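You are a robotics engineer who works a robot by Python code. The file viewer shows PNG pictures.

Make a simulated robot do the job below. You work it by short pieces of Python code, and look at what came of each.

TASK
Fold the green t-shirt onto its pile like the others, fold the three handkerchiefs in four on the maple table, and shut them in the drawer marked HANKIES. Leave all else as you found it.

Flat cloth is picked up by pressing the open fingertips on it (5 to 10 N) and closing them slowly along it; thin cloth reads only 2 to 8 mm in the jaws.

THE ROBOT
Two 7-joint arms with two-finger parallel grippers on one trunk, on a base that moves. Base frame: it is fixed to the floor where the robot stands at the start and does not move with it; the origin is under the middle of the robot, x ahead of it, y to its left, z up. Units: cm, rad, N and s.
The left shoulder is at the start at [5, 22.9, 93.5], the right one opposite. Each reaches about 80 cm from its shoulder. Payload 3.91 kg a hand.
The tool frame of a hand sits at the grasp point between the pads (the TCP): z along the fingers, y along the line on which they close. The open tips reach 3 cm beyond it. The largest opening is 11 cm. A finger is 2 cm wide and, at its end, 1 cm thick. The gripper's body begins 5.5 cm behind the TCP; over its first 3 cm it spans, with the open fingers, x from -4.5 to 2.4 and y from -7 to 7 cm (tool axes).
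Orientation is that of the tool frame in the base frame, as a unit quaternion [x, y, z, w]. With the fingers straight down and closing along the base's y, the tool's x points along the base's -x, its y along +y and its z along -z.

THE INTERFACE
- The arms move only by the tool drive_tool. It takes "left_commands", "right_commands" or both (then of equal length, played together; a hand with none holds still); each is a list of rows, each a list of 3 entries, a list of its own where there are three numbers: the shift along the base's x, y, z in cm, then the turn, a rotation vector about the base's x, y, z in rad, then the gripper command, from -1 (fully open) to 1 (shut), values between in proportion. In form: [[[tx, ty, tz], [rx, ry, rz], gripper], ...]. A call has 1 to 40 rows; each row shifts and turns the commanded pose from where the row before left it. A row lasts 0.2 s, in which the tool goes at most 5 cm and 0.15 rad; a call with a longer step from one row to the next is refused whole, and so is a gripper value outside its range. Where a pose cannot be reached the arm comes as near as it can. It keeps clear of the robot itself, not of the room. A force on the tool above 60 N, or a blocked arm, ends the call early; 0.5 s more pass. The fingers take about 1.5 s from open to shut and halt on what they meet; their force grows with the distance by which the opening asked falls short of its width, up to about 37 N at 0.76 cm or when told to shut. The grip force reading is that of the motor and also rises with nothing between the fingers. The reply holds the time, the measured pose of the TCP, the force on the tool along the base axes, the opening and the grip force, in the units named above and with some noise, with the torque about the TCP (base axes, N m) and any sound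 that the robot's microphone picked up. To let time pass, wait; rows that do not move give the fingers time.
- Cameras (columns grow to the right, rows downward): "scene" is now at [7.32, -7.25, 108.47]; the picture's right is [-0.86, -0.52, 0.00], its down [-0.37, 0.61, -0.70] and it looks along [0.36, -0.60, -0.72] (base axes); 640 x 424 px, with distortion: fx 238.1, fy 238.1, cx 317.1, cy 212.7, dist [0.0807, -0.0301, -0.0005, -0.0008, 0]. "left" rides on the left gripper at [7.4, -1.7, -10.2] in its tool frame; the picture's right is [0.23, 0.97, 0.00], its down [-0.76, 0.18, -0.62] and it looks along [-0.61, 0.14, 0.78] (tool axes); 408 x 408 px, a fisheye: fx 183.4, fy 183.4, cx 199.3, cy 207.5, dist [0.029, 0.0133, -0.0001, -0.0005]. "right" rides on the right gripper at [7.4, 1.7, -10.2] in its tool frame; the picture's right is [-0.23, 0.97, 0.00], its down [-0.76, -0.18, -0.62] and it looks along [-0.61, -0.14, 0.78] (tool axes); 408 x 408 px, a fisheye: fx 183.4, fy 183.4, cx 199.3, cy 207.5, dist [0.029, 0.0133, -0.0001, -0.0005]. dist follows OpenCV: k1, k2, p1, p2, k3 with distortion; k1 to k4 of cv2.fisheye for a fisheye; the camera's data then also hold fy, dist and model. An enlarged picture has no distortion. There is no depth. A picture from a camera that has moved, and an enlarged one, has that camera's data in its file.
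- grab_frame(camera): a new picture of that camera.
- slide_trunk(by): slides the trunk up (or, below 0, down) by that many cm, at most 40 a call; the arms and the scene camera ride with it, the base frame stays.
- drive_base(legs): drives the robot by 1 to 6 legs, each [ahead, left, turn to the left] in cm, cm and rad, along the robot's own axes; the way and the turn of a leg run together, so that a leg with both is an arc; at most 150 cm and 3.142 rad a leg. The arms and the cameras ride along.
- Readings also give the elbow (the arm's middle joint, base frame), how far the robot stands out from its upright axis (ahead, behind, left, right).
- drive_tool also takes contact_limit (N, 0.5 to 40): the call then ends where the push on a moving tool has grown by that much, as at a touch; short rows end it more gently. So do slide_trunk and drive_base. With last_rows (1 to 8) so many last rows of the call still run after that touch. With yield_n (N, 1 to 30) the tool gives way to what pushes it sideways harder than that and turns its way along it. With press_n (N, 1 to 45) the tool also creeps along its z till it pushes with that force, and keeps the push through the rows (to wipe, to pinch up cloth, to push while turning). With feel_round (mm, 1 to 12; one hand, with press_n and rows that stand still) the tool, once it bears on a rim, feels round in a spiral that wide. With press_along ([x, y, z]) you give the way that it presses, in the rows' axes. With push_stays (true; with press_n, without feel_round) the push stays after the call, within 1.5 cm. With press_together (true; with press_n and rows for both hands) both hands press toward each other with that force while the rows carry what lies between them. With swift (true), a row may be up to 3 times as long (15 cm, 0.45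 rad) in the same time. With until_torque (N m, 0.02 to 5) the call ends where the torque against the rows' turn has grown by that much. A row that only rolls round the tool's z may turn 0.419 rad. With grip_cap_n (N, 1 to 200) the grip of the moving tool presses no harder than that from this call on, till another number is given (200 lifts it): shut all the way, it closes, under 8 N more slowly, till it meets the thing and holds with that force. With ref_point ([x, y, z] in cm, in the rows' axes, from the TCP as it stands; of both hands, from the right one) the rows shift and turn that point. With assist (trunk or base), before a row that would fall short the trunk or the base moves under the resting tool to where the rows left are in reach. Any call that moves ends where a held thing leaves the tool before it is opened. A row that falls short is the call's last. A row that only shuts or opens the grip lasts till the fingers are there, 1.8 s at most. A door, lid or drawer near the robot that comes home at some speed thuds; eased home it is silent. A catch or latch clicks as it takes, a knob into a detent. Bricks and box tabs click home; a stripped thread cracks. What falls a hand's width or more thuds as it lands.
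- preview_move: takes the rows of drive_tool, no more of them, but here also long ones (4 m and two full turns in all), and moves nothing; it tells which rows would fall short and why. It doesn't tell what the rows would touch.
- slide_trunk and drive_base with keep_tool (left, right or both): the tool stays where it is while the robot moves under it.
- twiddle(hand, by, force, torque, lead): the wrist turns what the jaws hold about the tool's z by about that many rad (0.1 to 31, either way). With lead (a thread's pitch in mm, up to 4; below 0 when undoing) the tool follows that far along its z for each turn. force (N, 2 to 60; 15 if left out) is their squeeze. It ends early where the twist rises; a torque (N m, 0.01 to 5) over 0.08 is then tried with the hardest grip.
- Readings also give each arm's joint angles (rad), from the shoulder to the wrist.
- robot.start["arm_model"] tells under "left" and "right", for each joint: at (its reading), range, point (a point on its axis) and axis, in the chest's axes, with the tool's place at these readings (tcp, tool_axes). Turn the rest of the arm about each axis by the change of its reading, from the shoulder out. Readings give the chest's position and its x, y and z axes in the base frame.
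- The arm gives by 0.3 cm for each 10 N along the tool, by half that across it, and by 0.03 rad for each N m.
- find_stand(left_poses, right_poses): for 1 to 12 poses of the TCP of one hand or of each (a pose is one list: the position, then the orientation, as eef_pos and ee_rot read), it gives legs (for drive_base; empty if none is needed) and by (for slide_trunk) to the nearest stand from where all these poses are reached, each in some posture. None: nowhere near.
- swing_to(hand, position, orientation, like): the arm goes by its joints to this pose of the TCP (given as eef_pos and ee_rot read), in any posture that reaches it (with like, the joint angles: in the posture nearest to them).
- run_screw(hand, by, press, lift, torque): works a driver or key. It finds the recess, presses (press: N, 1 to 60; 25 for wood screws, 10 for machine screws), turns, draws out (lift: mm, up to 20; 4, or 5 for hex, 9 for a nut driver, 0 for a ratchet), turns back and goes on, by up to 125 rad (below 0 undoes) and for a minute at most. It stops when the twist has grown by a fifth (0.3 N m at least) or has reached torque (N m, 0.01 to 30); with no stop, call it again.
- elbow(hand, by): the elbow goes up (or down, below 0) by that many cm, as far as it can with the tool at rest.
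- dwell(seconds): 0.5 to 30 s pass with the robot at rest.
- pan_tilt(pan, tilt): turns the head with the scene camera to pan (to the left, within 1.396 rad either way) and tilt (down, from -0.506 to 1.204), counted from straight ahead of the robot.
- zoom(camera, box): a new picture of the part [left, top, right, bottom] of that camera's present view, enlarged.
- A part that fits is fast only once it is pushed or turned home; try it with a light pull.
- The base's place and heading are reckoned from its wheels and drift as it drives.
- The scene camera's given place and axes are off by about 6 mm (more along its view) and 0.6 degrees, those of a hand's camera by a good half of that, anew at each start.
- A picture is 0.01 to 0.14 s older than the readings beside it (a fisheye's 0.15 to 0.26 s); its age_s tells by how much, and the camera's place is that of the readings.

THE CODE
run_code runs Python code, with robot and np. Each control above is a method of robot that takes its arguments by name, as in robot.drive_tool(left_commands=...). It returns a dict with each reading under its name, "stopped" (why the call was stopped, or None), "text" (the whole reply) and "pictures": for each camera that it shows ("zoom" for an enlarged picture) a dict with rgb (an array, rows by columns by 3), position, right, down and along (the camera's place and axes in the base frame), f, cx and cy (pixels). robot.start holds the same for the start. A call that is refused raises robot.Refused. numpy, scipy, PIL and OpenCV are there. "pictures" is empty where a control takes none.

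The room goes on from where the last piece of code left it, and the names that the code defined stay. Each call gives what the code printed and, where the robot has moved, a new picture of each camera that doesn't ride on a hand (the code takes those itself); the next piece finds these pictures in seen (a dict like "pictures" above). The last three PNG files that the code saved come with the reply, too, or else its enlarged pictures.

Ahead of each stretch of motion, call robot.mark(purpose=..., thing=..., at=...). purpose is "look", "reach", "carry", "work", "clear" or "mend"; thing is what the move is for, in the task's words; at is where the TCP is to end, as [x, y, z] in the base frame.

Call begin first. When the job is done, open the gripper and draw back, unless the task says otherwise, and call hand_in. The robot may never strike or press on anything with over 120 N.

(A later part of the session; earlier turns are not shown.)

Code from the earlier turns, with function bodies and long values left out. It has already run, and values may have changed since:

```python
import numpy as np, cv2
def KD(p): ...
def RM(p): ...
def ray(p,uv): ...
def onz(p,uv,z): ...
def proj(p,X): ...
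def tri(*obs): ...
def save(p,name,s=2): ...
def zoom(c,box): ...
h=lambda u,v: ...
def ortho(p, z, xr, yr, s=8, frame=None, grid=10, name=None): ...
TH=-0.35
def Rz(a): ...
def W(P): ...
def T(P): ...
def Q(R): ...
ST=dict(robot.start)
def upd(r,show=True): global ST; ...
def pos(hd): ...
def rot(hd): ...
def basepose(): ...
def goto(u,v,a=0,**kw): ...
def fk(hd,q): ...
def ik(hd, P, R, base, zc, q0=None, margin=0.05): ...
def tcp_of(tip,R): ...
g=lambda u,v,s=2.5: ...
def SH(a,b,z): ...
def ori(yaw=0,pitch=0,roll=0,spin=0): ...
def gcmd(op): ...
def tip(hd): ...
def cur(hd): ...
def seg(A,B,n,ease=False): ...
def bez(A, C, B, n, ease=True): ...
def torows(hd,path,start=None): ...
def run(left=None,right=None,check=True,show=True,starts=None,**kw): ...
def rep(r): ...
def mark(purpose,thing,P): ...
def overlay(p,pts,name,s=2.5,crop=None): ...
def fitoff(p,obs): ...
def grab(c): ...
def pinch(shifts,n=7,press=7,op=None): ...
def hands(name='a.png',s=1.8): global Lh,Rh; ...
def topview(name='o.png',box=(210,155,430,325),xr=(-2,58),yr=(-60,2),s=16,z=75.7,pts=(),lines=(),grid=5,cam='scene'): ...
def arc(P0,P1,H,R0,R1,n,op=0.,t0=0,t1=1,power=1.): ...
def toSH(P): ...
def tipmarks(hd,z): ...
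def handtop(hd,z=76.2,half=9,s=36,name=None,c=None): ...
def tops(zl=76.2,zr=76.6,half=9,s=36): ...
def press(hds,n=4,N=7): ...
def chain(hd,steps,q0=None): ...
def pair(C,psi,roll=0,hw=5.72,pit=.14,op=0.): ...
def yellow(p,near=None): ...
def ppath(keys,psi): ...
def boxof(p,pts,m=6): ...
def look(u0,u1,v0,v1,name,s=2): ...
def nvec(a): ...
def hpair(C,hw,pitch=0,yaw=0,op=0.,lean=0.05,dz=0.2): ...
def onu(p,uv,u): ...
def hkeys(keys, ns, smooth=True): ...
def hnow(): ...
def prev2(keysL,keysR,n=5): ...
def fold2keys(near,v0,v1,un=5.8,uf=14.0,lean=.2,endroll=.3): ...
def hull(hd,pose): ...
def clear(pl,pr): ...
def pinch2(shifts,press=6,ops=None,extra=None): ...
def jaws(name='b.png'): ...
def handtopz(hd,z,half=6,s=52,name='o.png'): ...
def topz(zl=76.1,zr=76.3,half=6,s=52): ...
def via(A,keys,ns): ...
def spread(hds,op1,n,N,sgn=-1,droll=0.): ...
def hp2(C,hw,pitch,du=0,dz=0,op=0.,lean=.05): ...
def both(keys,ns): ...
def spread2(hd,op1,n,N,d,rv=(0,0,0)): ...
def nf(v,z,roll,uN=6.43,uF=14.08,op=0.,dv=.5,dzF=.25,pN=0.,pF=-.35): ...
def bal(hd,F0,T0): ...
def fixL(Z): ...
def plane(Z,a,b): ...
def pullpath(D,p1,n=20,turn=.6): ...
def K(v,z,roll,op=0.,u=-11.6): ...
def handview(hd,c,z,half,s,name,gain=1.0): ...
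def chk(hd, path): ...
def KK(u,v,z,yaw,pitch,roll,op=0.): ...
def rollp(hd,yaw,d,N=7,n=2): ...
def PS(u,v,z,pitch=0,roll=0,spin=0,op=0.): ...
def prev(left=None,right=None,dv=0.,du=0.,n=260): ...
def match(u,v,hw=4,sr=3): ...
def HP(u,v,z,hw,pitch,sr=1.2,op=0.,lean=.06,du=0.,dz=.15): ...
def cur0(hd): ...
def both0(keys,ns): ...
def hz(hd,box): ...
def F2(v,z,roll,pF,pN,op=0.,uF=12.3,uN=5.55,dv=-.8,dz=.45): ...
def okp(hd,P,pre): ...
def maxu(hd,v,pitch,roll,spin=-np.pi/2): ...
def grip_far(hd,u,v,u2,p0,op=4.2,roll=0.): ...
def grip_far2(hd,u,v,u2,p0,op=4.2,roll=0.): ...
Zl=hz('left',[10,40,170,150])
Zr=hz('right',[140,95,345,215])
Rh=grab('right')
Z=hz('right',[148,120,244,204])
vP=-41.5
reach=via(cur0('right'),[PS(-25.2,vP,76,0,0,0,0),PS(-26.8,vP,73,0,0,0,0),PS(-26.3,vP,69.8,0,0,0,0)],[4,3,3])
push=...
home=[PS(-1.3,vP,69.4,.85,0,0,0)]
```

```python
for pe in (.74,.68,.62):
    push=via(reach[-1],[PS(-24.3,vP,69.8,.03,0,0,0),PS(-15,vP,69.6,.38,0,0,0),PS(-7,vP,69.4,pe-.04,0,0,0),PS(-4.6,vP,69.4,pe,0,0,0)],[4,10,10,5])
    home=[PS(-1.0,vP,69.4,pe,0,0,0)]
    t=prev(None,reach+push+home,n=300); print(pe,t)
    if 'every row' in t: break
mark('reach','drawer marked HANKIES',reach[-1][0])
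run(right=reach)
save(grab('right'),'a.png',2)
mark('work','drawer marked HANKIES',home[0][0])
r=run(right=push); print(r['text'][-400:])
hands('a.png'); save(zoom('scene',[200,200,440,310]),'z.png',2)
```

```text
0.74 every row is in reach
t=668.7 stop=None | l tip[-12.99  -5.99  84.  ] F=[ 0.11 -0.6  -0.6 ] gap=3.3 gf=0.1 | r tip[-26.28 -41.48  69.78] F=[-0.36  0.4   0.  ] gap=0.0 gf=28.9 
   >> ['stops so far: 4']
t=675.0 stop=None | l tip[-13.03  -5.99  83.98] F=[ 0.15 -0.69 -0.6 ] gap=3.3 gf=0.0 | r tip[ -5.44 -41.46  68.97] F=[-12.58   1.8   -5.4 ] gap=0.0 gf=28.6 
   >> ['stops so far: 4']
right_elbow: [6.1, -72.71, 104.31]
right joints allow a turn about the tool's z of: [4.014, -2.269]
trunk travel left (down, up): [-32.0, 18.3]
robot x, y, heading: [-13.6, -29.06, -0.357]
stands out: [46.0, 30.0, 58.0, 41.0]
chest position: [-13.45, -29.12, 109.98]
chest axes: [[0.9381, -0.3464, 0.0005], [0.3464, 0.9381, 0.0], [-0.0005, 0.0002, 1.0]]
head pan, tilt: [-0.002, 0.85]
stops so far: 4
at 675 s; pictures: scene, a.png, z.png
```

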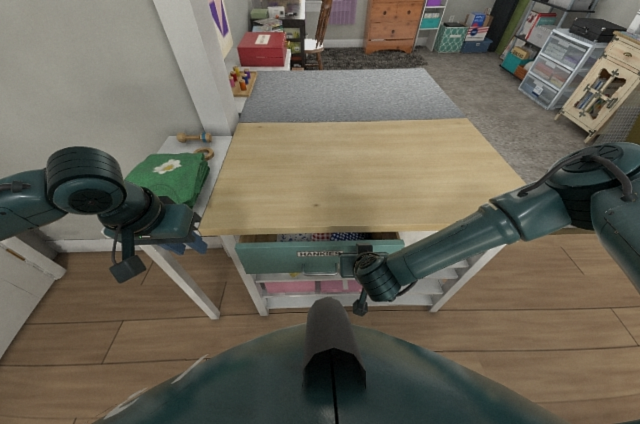

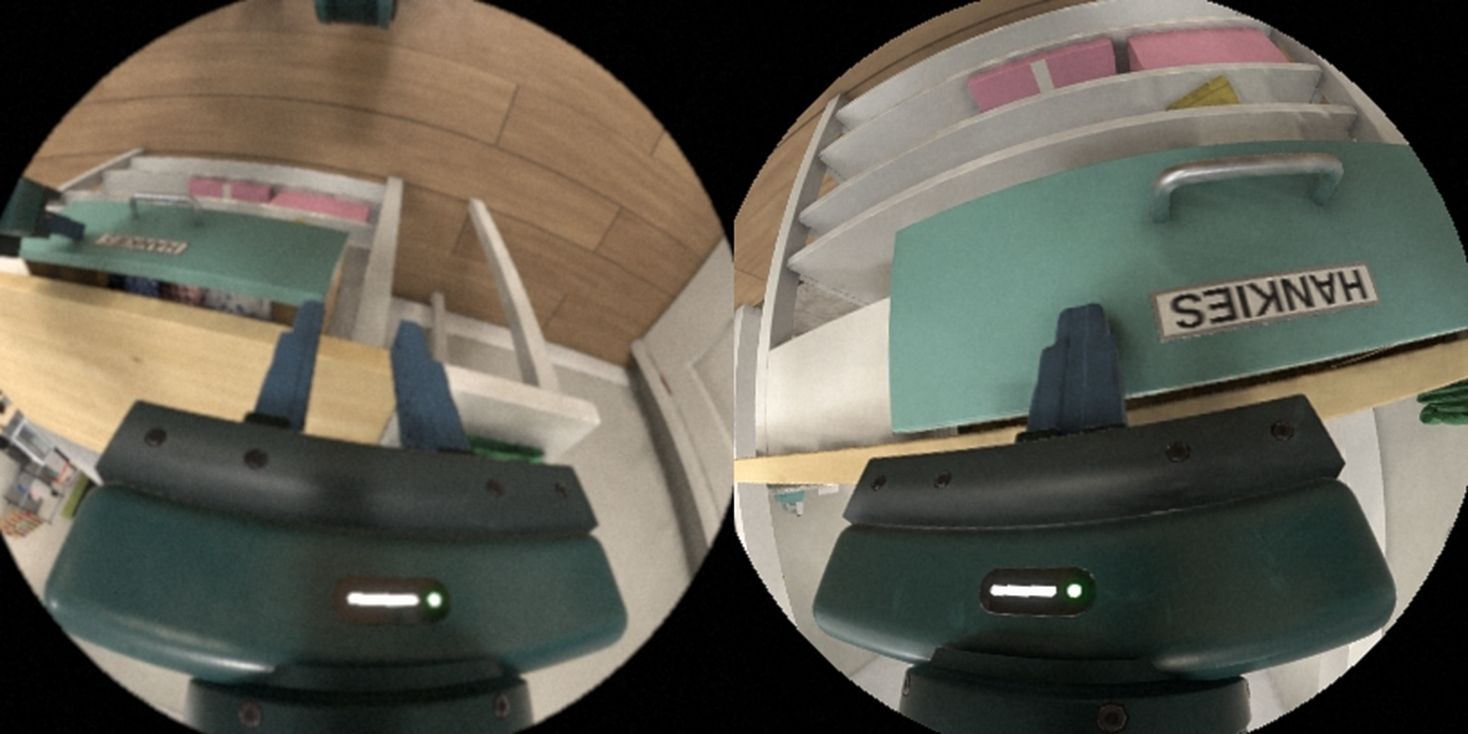

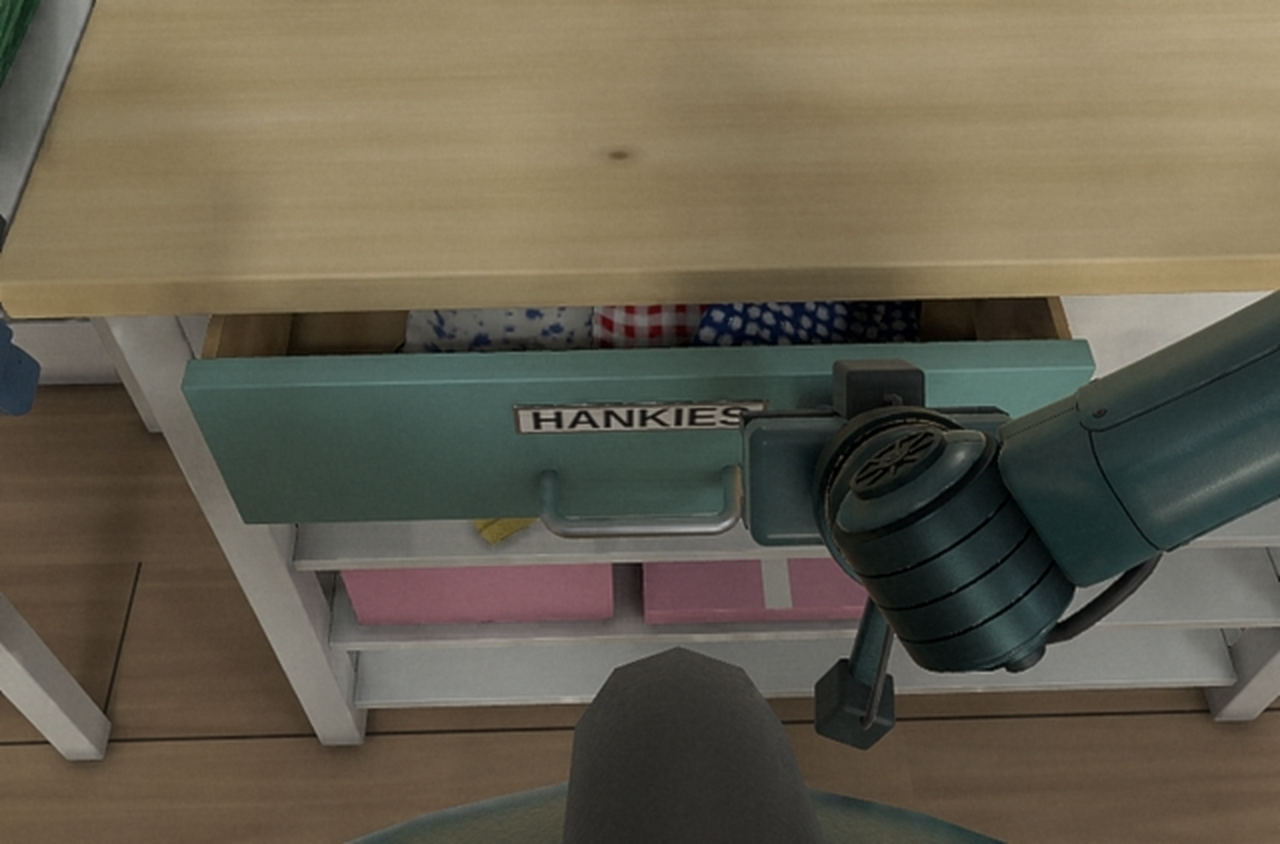

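```python
d=(Rz(TH)@np.array([.3,0,0])).tolist()
mark('work','drawer marked HANKIES',(-1.8,vP,69.2))
r=upd(robot.drive_tool(right_commands=[[d,[0,0,0],1]]*22,contact_limit=11)); print(r['text'][:500])
hands('a.png'); save(zoom('scene',[200,200,440,310]),'z.png',2)
```

```text
t=678.9 stop=stopped in row 17 (right hand): the force on the tool changed by as much as was asked; the commanded pose now lies on the row's line, as far along as the tool got | l tip[-12.98  -5.99  83.99] F=[ 0.11 -0.6  -0.5 ] gap=3.3 gf=0.0 | r tip[ -1.37 -41.3   68.85] F=[-2.12 -0.03 -0.3 ] gap=0.0 gf=28.2 
   >> ['heard: thud', 'stops so far: 4', "stopped in row 17 (right hand): the force on the tool changed by as much as was asked; the commanded pose now lies on the row's line, as far along as the tool got"]
time: 678.9
left_eef_pos: [29.8, -18.21, 86.92]
left_ee_rot: [0.179, 0.978, -0.063, 0.089]
left_contact_force: [-0.1, -0.6, -0.5]
left_wrist_torque: [0.05, -0.02, 0.04]
left_finger_gap: 3.3
left_grip_force: 0.0
left_joint angles: [0.998, 1.227, -1.114, 2.297, 1.255, -1.447, 1.018]
left_elbow: [19.11, 13.71, 104.1]
right_eef_pos: [27.21, -55.18, 71.13]
right_ee_rot: [0.16, 0.924, -0.057, 0.342]
right_contact_force: [-2.0, 0.7, -0.3]
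right_wrist_torque: [-0.01, 0.1, -0.06]
right_finger_gap: 0.0
ri
at 679 s; pictures: scene, a.png, z.png
```

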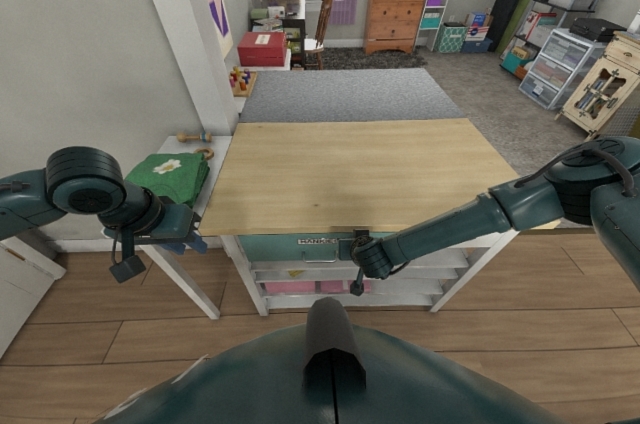

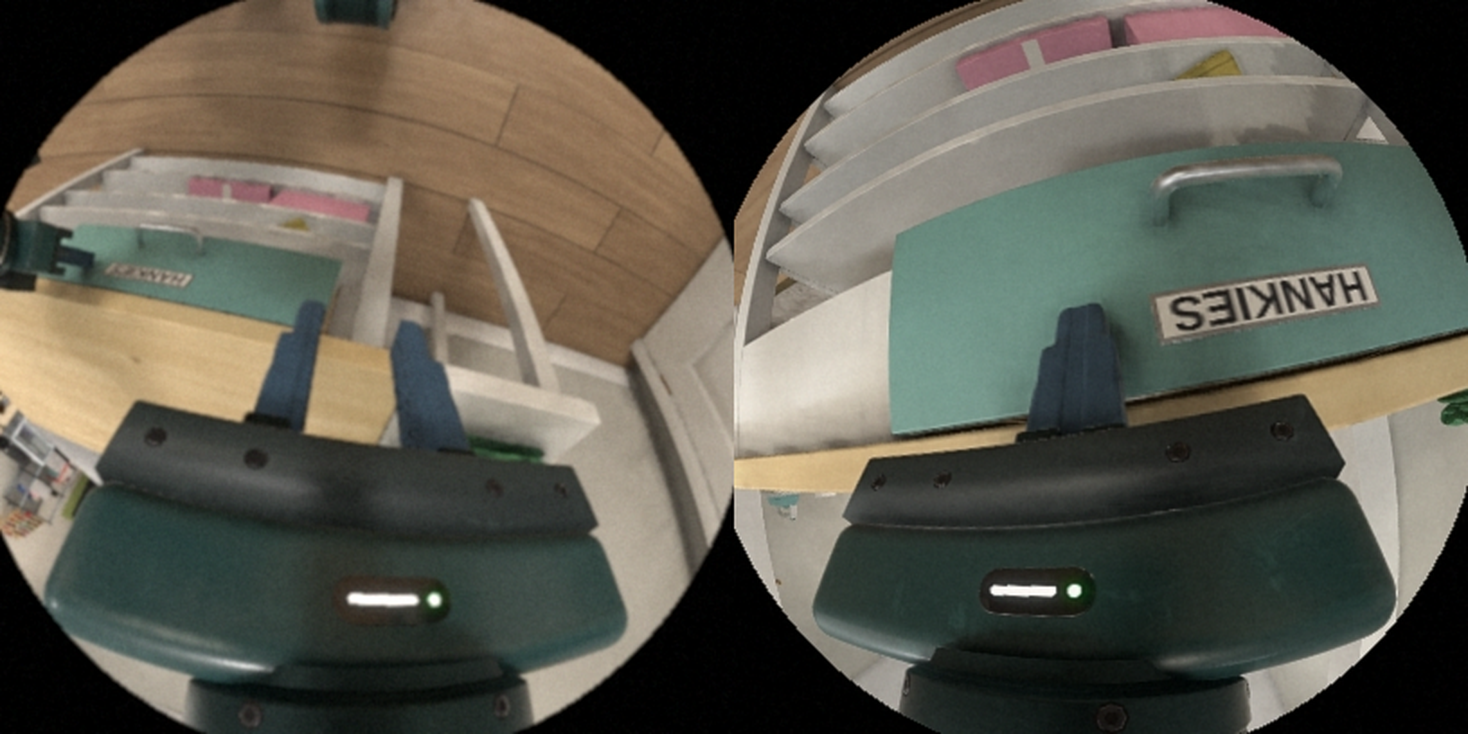

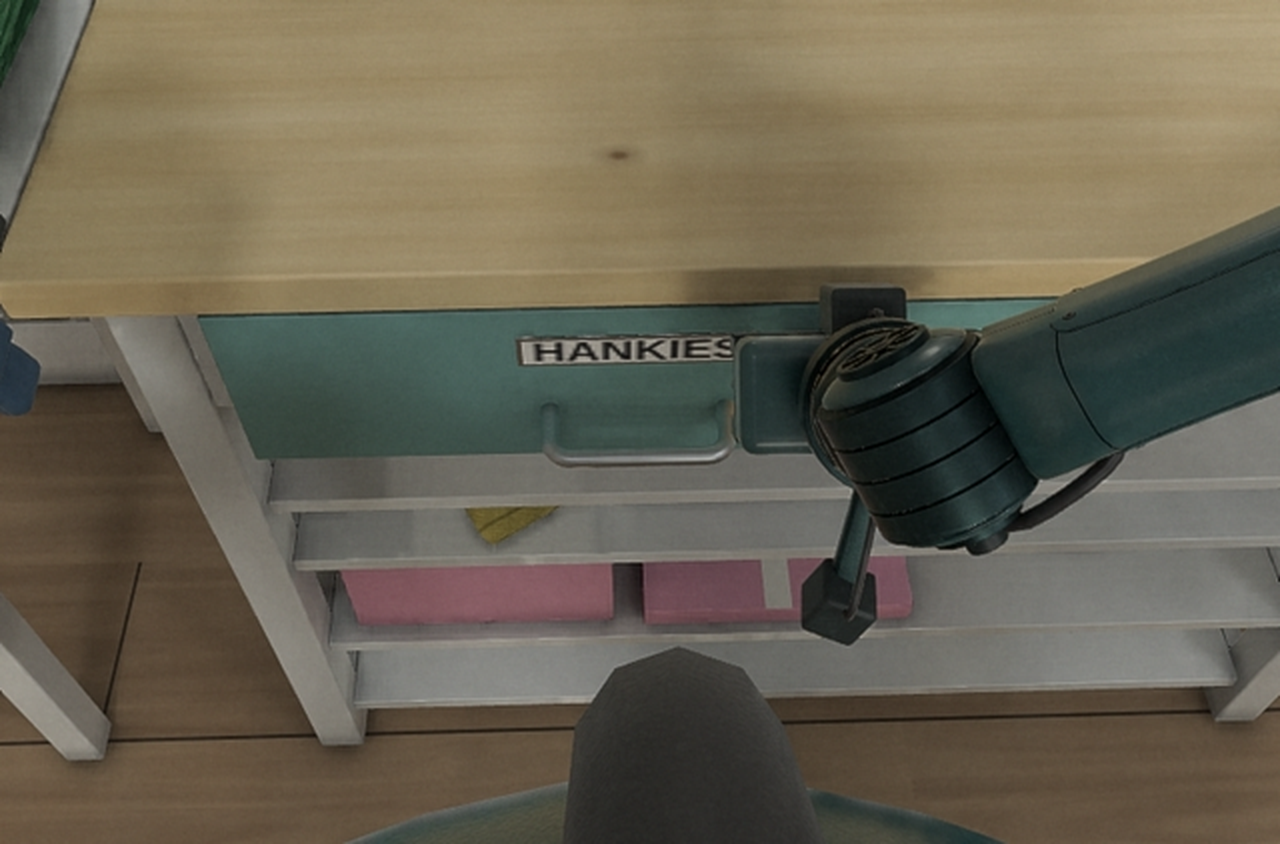

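```python
Za=zoom('scene',[230,225,330,285])
d=(Rz(TH)@np.array([.2,0,0])).tolist()
r=upd(robot.drive_tool(right_commands=[[d,[0,0,0],1]]*10,contact_limit=17))
Zb=zoom('scene',[230,225,330,285])
ga=cv2.cvtColor(Za['rgb'],cv2.COLOR_RGB2GRAY).astype(np.float32); gb=cv2.cvtColor(Zb['rgb'],cv2.COLOR_RGB2GRAY).astype(np.float32)
save(np.vstack([Za['rgb'],Zb['rgb']]),'z.png',1.5)
def sh(y0,y1,x0,x1):
    m=cv2.matchTemplate(gb[y0-15:y1+15,x0-15:x1+15],ga[y0:y1,x0:x1],cv2.TM_CCOEFF_NORMED); i,j=np.unravel_index(m.argmax(),m.shape); return i-15,j-15,round(float(m.max()),2)
print(ga.shape,'label',sh(70,125,380,560),'table edge/leg',sh(20,120,20,120))
```

```text
t=680.7 stop=stopped in row 6 (right hand): the force on the tool changed by as much as was asked; the commanded pose now lies on the row's line, as far along as the tool got | l tip[-12.99  -5.98  84.  ] F=[ 0.11 -0.6  -0.4 ] gap=3.3 gf=0.0 | r tip[ -1.37 -41.28  68.84] F=[-2.14 -0.25  0.2 ] gap=0.0 gf=28.9 
   >> ['stops so far: 4', "stopped in row 6 (right hand): the force on the tool changed by as much as was asked; the commanded pose now lies on the row's line, as far along as the tool got"]
(422, 640) label (np.int64(0), np.int64(0), 0.98) table edge/leg (np.int64(0), np.int64(0), 0.99)
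at 681 s; pictures: scene, z.png
```

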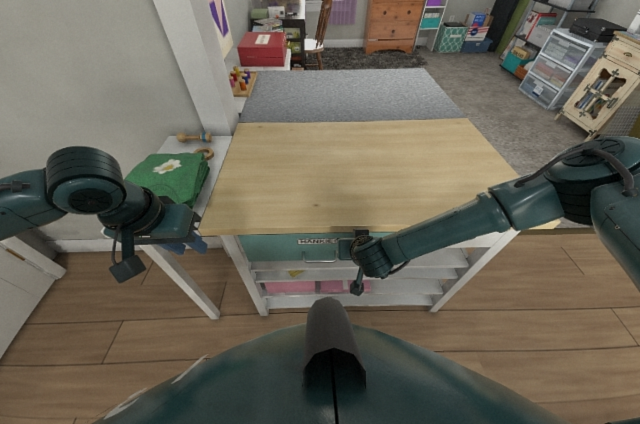

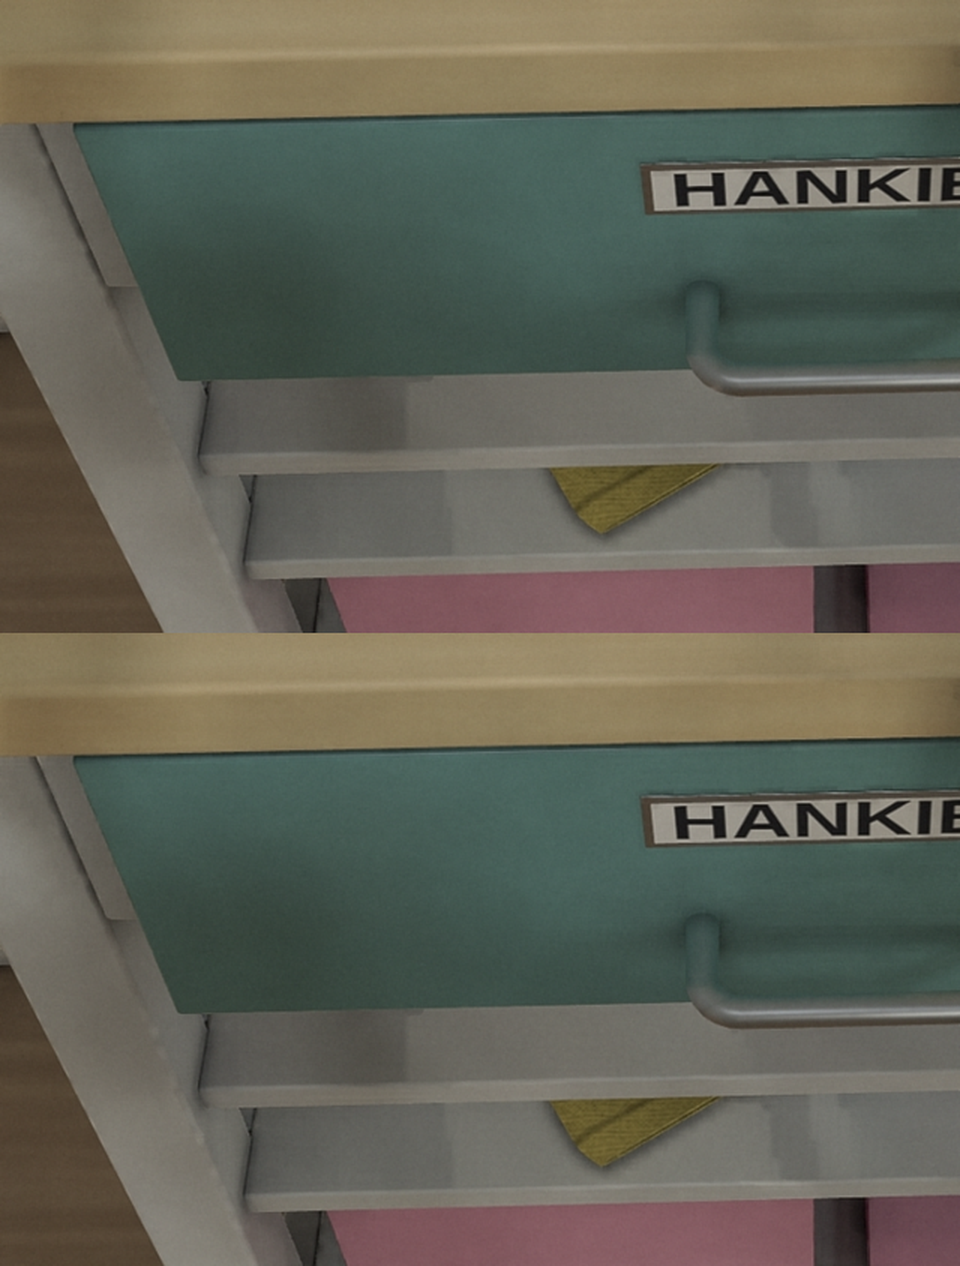

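```python
pr=via(cur0('right'),[PS(-6,-42,71,.68,0,0,2),PS(-13,-47,79,.45,0,0,7),PS(-17,-53,85,.3,0,0,10.5)],[3,4,4])
pl=seg(cur0('left'),PS(-17,-7,85,.3,0,0,10.5),11,True)
mark('clear','drawer marked HANKIES',pr[-1][0])
run(left=pl,right=pr)
save(grab('scene'),'s.png',2); save(zoom('scene',[95,120,235,230]),'z.png',2); save(zoom('scene',[200,200,440,310]),'d.png',2)
```

```text
PREVIEW left hand would fall short: row 11 (row 11: joint 4 at its end (1 is at the shoulder); short by 0.4 cm and 0.017 rad; the last pose is in reach with the trunk moved by 5.0 cm; with assist the robot looks for a place from which the rows are in reach)
right hand would fall short: row 11 (row 11: joint 4 at its end (1 is at the shoulder); short by 1.1 cm and 0.017 rad; the last pose is in reach with the trunk moved by 5.0 cm; with assist the robot looks for a place from which the rows are in reach)
Traceback (most recent call last):
  File "code249", line 4, in <module>
    run(left=pl,right=pr)
    ~~~^^^^^^^^^^^^^^^^^^
  File "code13", line 42, in run
    if check!='warn': raise Exception('not in reach')
                      ^^^^^^^^^^^^^^^^^^^^^^^^^^^^^^^
Exception: not in reach
at 681 s; pictures: scene
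```

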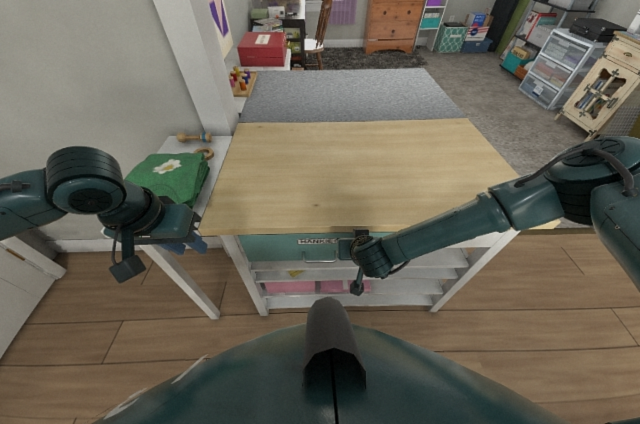

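```python
pr=via(cur0('right'),[PS(-6,-42,71,.68,0,0,2),PS(-13,-47,77,.42,0,0,7),PS(-17,-52,81,.15,0,0,10.5)],[3,4,4])
pl=seg(cur0('left'),PS(-17,-8,82,.12,0,0,10.5),11,True)
mark('clear','drawer marked HANKIES',pr[-1][0])
run(left=pl,right=pr)
save(grab('scene'),'s.png',2); save(zoom('scene',[95,120,235,230]),'z.png',2); save(zoom('scene',[200,200,440,310]),'d.png',2)
```

```text
t=683.3 stop=None | l tip[-16.98  -7.99  82.04] F=[ 0.15 -0.69 -0.5 ] gap=10.49 gf=0.1 | r tip[-16.92 -52.04  81.04] F=[0.31 0.33 0.1 ] gap=10.49 gf=0.0 
   >> ['stops so far: 4']
at 683 s; pictures: scene, s.png, z.png, d.png
```

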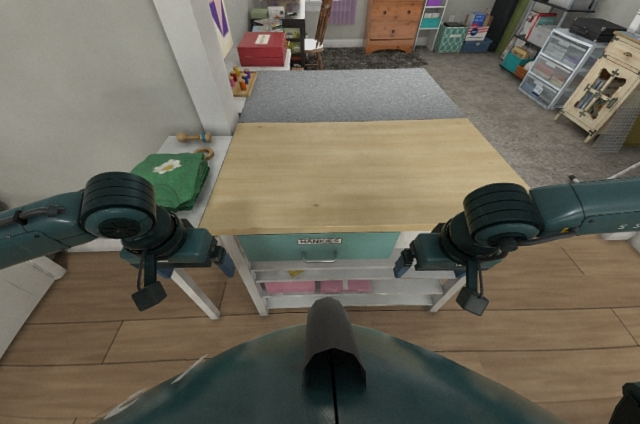

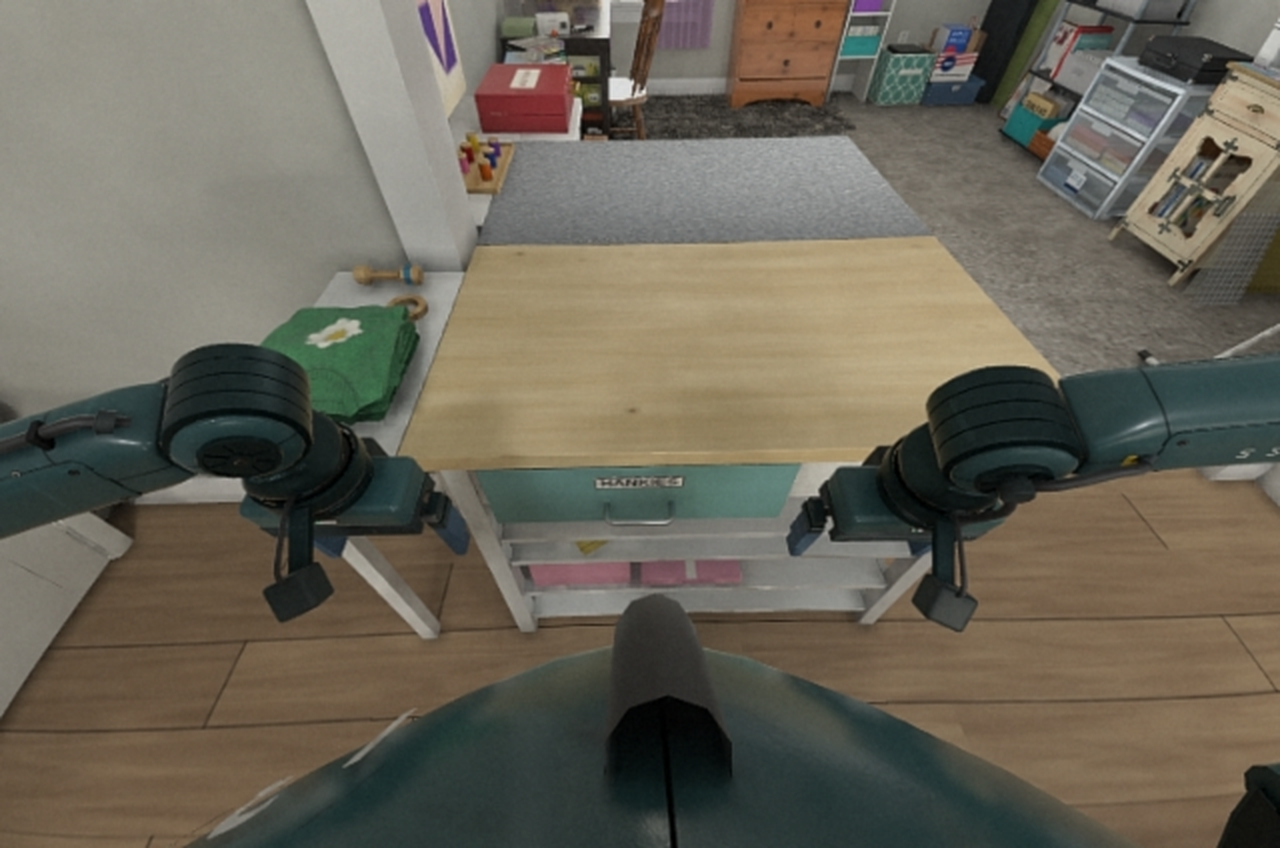

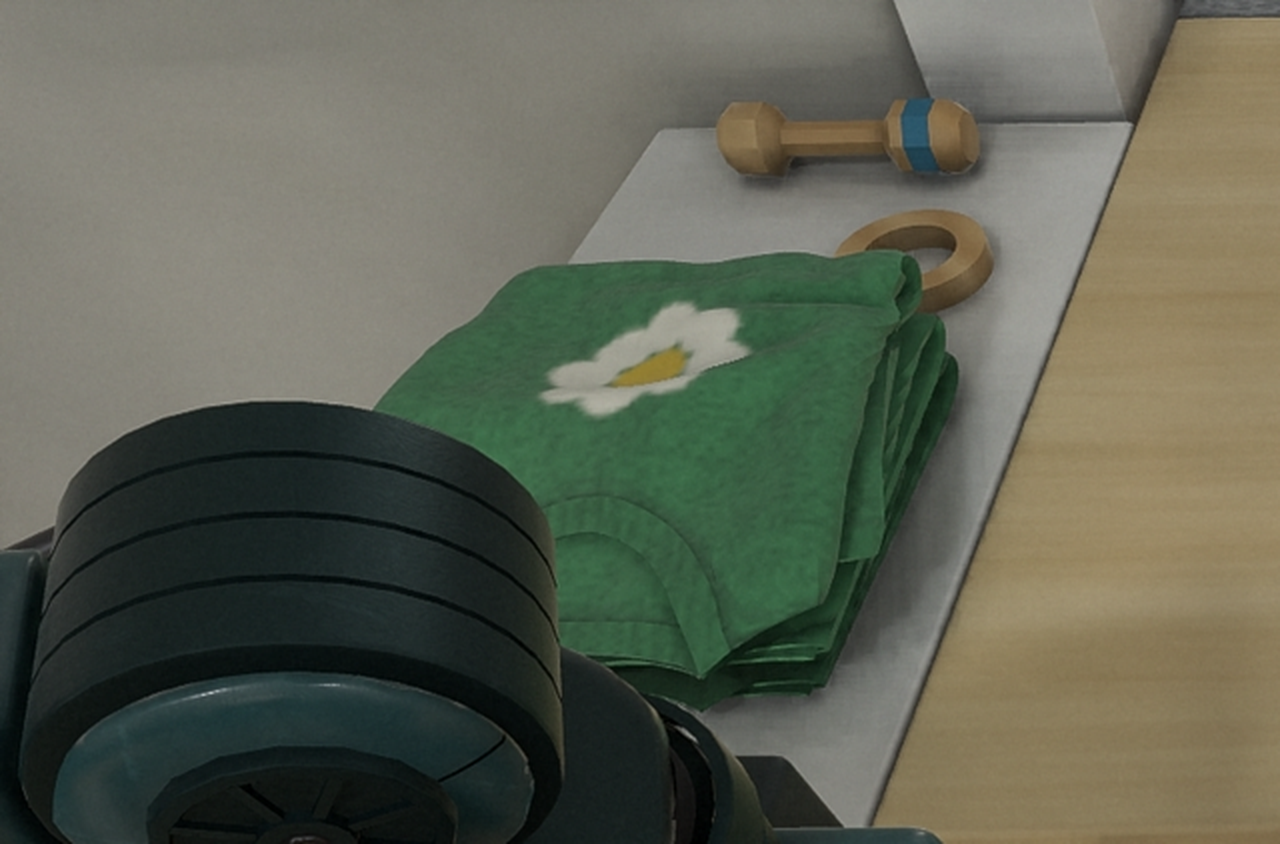

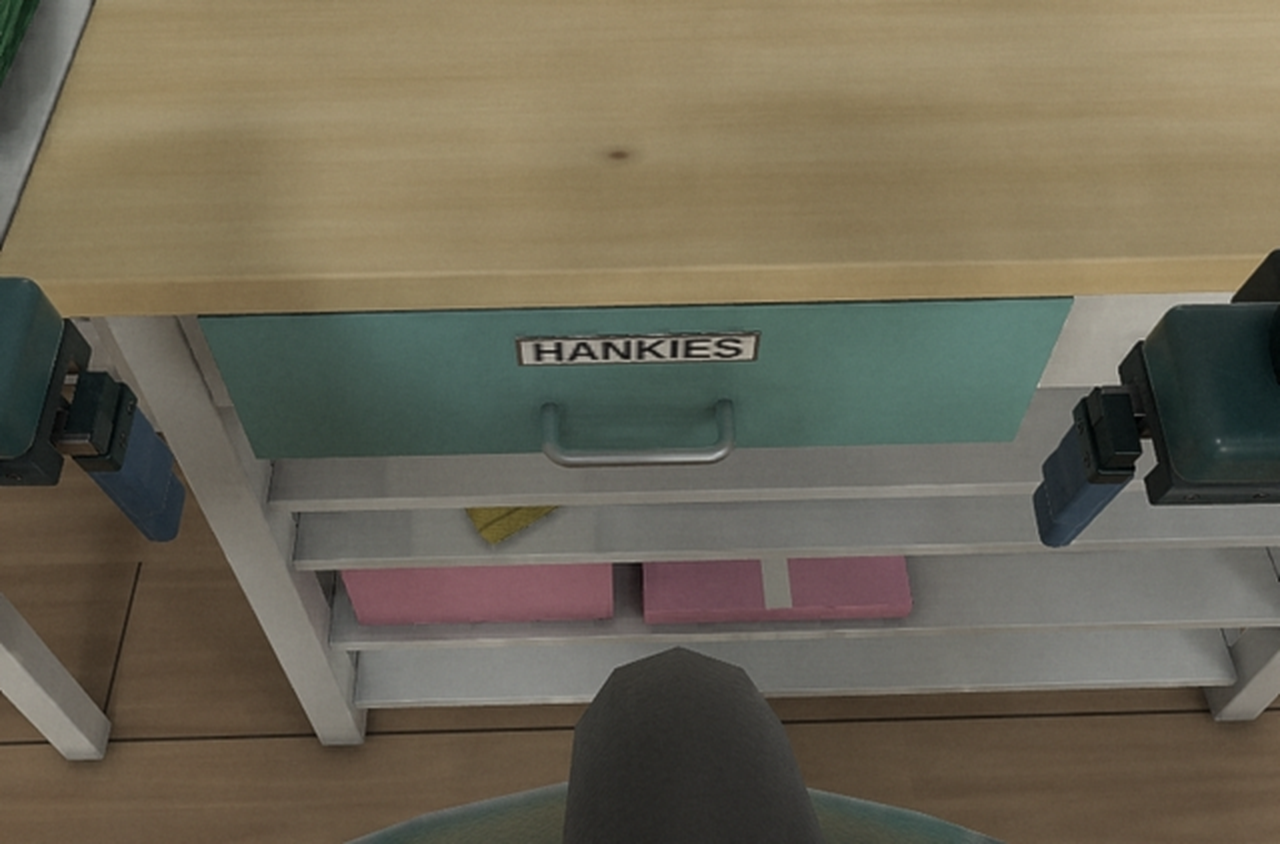

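Request:
hand_in()

```text
Handed in.
```

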